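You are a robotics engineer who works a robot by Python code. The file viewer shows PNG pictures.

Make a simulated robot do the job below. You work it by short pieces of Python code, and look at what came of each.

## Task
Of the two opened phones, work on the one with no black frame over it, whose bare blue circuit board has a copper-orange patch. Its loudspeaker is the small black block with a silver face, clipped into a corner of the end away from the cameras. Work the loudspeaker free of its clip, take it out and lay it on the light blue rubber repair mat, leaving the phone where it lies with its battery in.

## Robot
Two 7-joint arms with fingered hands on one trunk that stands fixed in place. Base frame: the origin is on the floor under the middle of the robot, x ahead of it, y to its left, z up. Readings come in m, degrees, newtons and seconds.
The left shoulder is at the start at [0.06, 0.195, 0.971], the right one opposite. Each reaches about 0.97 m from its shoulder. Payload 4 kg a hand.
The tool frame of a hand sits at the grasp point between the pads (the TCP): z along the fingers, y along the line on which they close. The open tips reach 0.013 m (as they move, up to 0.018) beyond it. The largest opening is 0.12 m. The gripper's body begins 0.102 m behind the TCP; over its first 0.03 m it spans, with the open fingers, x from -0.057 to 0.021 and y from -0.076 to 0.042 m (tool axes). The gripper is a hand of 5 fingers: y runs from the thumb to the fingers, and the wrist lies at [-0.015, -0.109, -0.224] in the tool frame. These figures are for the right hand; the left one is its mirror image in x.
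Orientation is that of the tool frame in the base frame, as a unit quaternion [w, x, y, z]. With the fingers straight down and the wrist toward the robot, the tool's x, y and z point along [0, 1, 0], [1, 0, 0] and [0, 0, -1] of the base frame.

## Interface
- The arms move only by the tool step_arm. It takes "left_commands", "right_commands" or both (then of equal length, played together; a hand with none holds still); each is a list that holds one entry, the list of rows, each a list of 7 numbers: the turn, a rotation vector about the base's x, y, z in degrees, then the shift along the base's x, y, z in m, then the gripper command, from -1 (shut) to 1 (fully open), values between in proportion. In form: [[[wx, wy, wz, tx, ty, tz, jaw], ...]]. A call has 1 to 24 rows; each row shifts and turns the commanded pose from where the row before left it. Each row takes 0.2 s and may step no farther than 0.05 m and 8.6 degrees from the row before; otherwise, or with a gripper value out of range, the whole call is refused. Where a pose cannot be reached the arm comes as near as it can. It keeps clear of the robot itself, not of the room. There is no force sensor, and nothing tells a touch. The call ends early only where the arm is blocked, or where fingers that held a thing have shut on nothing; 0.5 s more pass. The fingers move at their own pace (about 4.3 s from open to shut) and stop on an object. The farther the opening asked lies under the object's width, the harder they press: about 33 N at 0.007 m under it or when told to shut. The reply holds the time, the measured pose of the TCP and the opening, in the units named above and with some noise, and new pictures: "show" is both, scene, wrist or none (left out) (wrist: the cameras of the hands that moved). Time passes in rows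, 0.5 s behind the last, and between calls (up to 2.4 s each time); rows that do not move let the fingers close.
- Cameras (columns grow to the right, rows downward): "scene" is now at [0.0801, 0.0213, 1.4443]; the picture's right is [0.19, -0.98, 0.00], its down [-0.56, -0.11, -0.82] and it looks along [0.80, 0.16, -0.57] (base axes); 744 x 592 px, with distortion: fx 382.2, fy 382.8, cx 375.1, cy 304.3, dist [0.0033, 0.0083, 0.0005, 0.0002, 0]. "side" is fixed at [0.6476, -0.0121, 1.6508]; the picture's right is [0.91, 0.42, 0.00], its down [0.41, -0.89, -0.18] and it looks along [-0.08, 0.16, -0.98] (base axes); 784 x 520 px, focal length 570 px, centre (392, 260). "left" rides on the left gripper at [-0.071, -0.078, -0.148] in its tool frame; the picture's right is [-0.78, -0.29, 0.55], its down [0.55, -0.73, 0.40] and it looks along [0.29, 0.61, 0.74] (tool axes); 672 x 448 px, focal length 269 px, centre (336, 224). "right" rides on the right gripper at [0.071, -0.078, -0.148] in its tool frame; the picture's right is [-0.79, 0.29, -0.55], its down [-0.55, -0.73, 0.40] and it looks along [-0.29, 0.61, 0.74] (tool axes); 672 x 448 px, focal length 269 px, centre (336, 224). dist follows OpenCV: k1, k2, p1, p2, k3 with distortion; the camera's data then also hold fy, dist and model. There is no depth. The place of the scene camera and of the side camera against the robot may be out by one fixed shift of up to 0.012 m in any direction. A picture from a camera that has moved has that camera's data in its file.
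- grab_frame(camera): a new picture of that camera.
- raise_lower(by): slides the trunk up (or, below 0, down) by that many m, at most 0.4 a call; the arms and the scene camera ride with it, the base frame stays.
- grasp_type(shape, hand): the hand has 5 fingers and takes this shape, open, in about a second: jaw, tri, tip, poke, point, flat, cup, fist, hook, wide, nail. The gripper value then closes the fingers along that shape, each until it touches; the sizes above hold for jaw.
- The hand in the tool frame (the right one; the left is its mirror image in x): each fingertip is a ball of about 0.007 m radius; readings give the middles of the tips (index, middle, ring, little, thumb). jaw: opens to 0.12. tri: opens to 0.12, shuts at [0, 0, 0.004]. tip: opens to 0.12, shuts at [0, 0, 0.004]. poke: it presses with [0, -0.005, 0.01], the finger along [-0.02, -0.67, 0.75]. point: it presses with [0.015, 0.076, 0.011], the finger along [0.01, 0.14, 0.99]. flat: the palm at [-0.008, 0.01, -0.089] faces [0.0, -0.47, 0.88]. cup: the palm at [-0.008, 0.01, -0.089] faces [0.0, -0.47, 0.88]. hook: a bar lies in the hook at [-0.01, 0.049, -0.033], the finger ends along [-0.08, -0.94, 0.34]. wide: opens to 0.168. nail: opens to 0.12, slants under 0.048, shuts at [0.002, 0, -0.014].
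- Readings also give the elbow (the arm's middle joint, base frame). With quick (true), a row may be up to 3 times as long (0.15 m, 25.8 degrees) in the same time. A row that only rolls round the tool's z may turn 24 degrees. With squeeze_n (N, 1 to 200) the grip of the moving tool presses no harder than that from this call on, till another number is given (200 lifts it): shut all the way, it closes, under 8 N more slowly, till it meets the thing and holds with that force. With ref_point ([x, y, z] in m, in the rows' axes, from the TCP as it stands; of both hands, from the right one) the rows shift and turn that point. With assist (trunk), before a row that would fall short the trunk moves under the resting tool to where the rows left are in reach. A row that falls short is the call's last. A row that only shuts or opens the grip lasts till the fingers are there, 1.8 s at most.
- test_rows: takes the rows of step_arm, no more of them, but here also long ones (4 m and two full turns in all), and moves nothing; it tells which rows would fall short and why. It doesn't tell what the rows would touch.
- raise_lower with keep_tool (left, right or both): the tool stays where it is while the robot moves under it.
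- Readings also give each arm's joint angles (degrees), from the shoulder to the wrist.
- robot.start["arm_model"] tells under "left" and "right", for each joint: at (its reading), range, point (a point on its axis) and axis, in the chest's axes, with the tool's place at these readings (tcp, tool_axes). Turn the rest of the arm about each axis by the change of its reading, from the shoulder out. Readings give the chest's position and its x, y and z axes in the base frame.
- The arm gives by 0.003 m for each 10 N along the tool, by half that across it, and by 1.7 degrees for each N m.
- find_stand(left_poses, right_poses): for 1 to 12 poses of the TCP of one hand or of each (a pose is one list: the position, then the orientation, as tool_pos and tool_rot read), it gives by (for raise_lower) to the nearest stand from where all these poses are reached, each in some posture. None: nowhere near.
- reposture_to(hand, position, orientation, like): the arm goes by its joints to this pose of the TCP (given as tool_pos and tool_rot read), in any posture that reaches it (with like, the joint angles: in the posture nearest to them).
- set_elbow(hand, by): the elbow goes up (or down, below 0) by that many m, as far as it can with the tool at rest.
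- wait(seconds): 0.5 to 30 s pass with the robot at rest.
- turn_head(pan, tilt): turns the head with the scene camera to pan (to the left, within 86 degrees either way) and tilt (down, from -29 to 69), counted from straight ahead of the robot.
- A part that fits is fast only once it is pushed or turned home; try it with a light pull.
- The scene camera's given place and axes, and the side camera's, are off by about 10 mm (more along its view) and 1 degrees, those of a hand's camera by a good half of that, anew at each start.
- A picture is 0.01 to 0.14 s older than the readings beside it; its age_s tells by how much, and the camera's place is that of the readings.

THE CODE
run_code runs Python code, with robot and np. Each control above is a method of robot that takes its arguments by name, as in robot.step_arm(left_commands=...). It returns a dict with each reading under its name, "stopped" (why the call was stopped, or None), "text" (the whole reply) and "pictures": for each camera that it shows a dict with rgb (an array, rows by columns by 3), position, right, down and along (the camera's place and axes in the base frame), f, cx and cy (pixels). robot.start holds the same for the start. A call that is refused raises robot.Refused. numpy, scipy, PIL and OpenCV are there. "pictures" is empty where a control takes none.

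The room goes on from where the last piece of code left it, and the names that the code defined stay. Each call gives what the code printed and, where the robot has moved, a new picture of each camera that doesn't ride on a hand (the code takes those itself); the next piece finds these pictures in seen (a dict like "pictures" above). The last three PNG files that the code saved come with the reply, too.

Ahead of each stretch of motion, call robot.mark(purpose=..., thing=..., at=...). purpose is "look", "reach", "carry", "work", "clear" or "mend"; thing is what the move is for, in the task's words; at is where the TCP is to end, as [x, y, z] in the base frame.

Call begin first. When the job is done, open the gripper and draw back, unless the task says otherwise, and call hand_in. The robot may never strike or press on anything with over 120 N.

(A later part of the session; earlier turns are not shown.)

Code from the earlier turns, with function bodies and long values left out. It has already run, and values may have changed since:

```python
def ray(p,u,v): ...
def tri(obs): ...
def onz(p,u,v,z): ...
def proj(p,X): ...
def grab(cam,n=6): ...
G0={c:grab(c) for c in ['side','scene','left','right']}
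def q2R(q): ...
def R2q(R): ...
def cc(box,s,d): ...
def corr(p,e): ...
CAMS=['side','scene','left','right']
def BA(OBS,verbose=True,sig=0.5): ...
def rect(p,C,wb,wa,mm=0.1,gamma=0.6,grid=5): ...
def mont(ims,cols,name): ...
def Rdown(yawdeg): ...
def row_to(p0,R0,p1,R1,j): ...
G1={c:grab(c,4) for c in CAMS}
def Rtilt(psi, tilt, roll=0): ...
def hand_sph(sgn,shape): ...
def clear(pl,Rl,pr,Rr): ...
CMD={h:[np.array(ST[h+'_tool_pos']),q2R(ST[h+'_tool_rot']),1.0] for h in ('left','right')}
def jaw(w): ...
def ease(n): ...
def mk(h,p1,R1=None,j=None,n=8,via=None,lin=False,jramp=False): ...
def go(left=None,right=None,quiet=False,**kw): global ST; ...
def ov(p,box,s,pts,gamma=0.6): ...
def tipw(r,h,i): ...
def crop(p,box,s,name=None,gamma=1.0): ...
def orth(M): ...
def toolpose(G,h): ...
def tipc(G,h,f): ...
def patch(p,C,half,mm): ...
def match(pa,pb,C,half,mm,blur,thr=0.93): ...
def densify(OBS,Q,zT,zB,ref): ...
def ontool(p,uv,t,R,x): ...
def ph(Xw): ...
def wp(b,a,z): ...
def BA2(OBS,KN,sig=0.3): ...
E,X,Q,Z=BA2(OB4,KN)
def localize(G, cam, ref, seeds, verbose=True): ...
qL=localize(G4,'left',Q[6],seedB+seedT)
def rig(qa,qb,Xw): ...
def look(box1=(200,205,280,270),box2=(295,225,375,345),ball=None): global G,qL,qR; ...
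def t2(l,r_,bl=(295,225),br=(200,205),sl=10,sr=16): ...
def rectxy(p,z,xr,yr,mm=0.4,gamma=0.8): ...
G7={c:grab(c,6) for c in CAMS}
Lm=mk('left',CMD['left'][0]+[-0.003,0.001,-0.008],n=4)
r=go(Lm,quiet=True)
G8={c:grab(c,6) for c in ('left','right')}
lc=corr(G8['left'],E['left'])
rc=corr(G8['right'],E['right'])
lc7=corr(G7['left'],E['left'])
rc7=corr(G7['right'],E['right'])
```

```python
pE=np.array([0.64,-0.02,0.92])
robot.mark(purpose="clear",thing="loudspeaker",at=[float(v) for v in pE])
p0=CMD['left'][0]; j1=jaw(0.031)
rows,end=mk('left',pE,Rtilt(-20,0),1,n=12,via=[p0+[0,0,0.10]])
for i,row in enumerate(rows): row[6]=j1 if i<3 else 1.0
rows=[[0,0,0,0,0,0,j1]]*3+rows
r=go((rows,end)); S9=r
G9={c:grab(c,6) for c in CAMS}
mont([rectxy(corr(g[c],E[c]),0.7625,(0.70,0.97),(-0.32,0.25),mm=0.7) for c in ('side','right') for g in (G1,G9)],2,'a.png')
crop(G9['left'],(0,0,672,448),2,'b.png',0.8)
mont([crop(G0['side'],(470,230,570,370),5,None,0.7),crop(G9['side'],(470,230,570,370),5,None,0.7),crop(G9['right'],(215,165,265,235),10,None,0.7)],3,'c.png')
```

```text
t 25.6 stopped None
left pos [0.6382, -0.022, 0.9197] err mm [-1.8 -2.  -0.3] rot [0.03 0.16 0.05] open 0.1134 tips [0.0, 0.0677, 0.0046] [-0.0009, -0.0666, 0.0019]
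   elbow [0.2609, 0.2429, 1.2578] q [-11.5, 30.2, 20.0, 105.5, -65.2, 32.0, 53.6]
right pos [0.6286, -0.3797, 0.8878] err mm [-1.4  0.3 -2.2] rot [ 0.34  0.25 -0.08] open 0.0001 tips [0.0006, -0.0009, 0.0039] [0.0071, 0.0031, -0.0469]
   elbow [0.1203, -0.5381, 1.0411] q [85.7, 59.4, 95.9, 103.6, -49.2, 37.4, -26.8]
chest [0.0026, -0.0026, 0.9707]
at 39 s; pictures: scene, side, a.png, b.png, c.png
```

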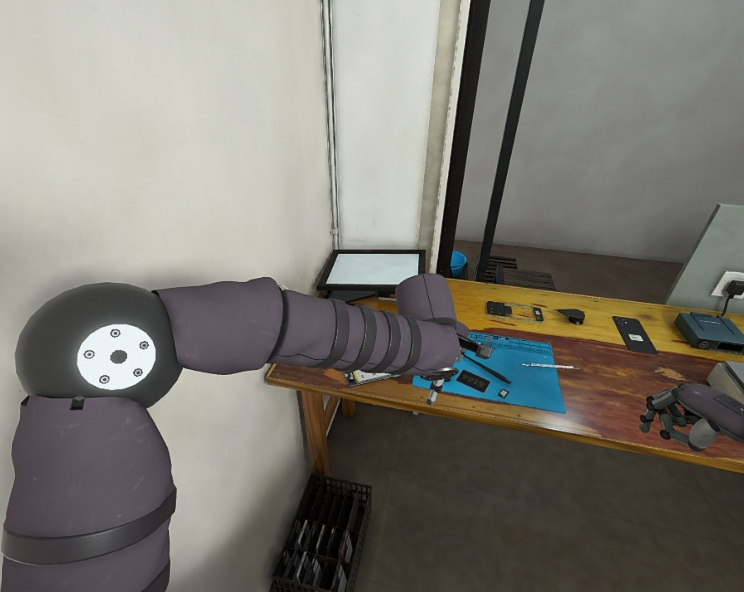

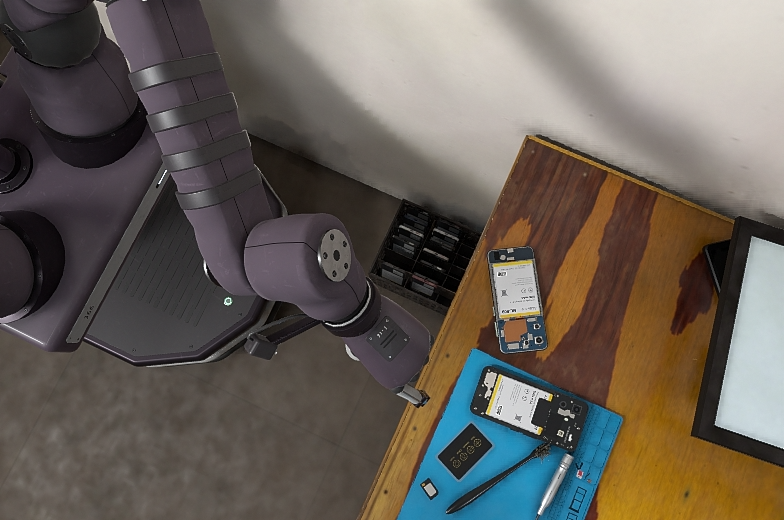

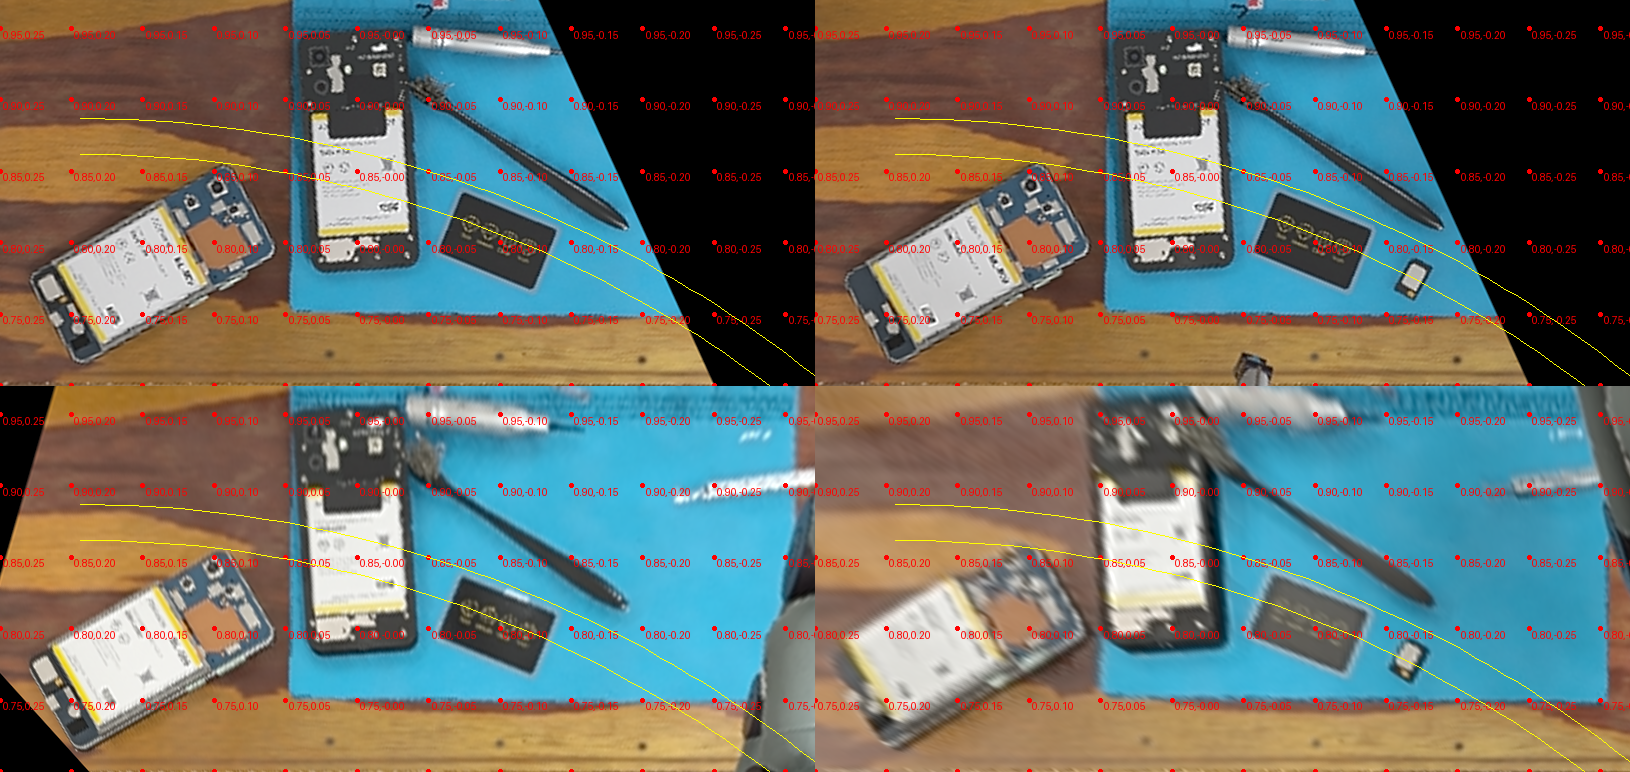

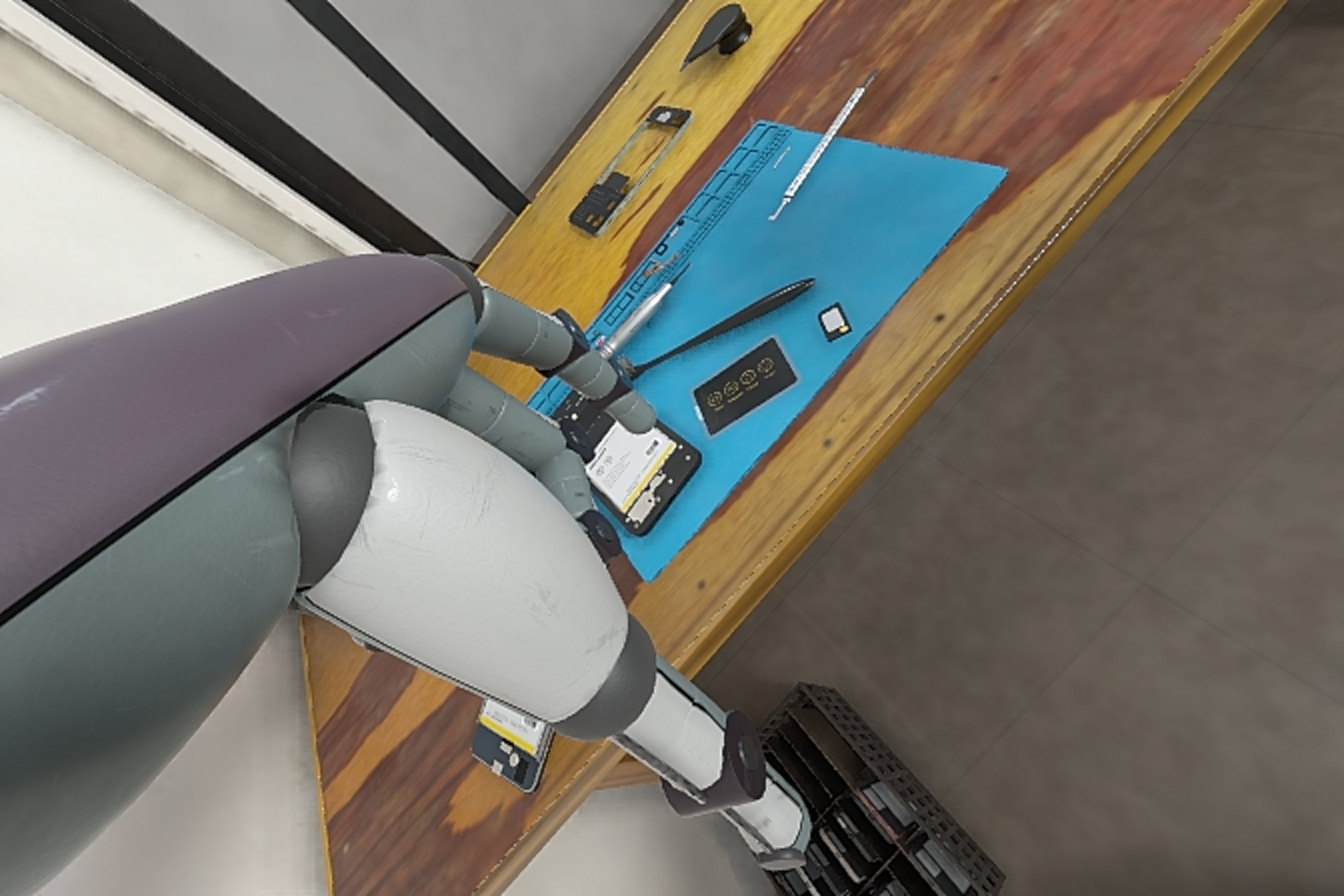

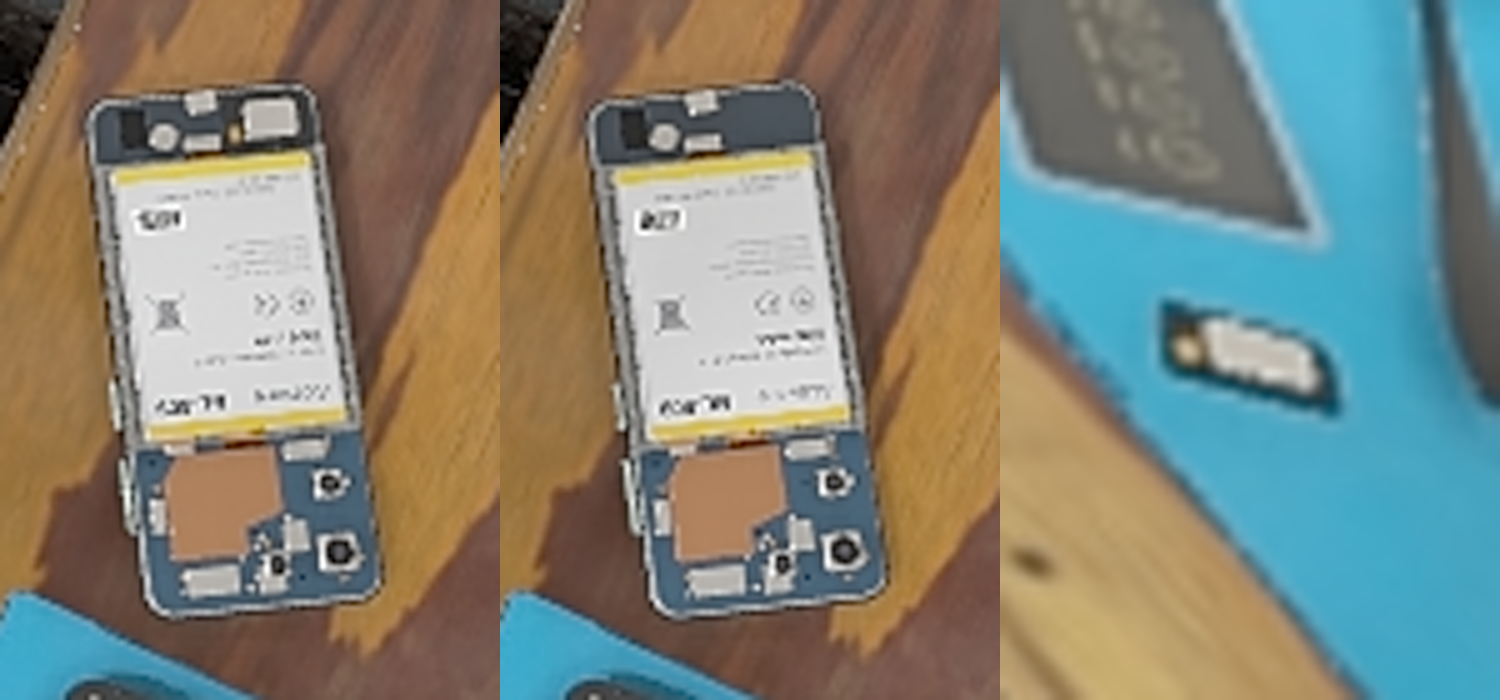

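Request:
hand_in()

```text
Handed in.
```

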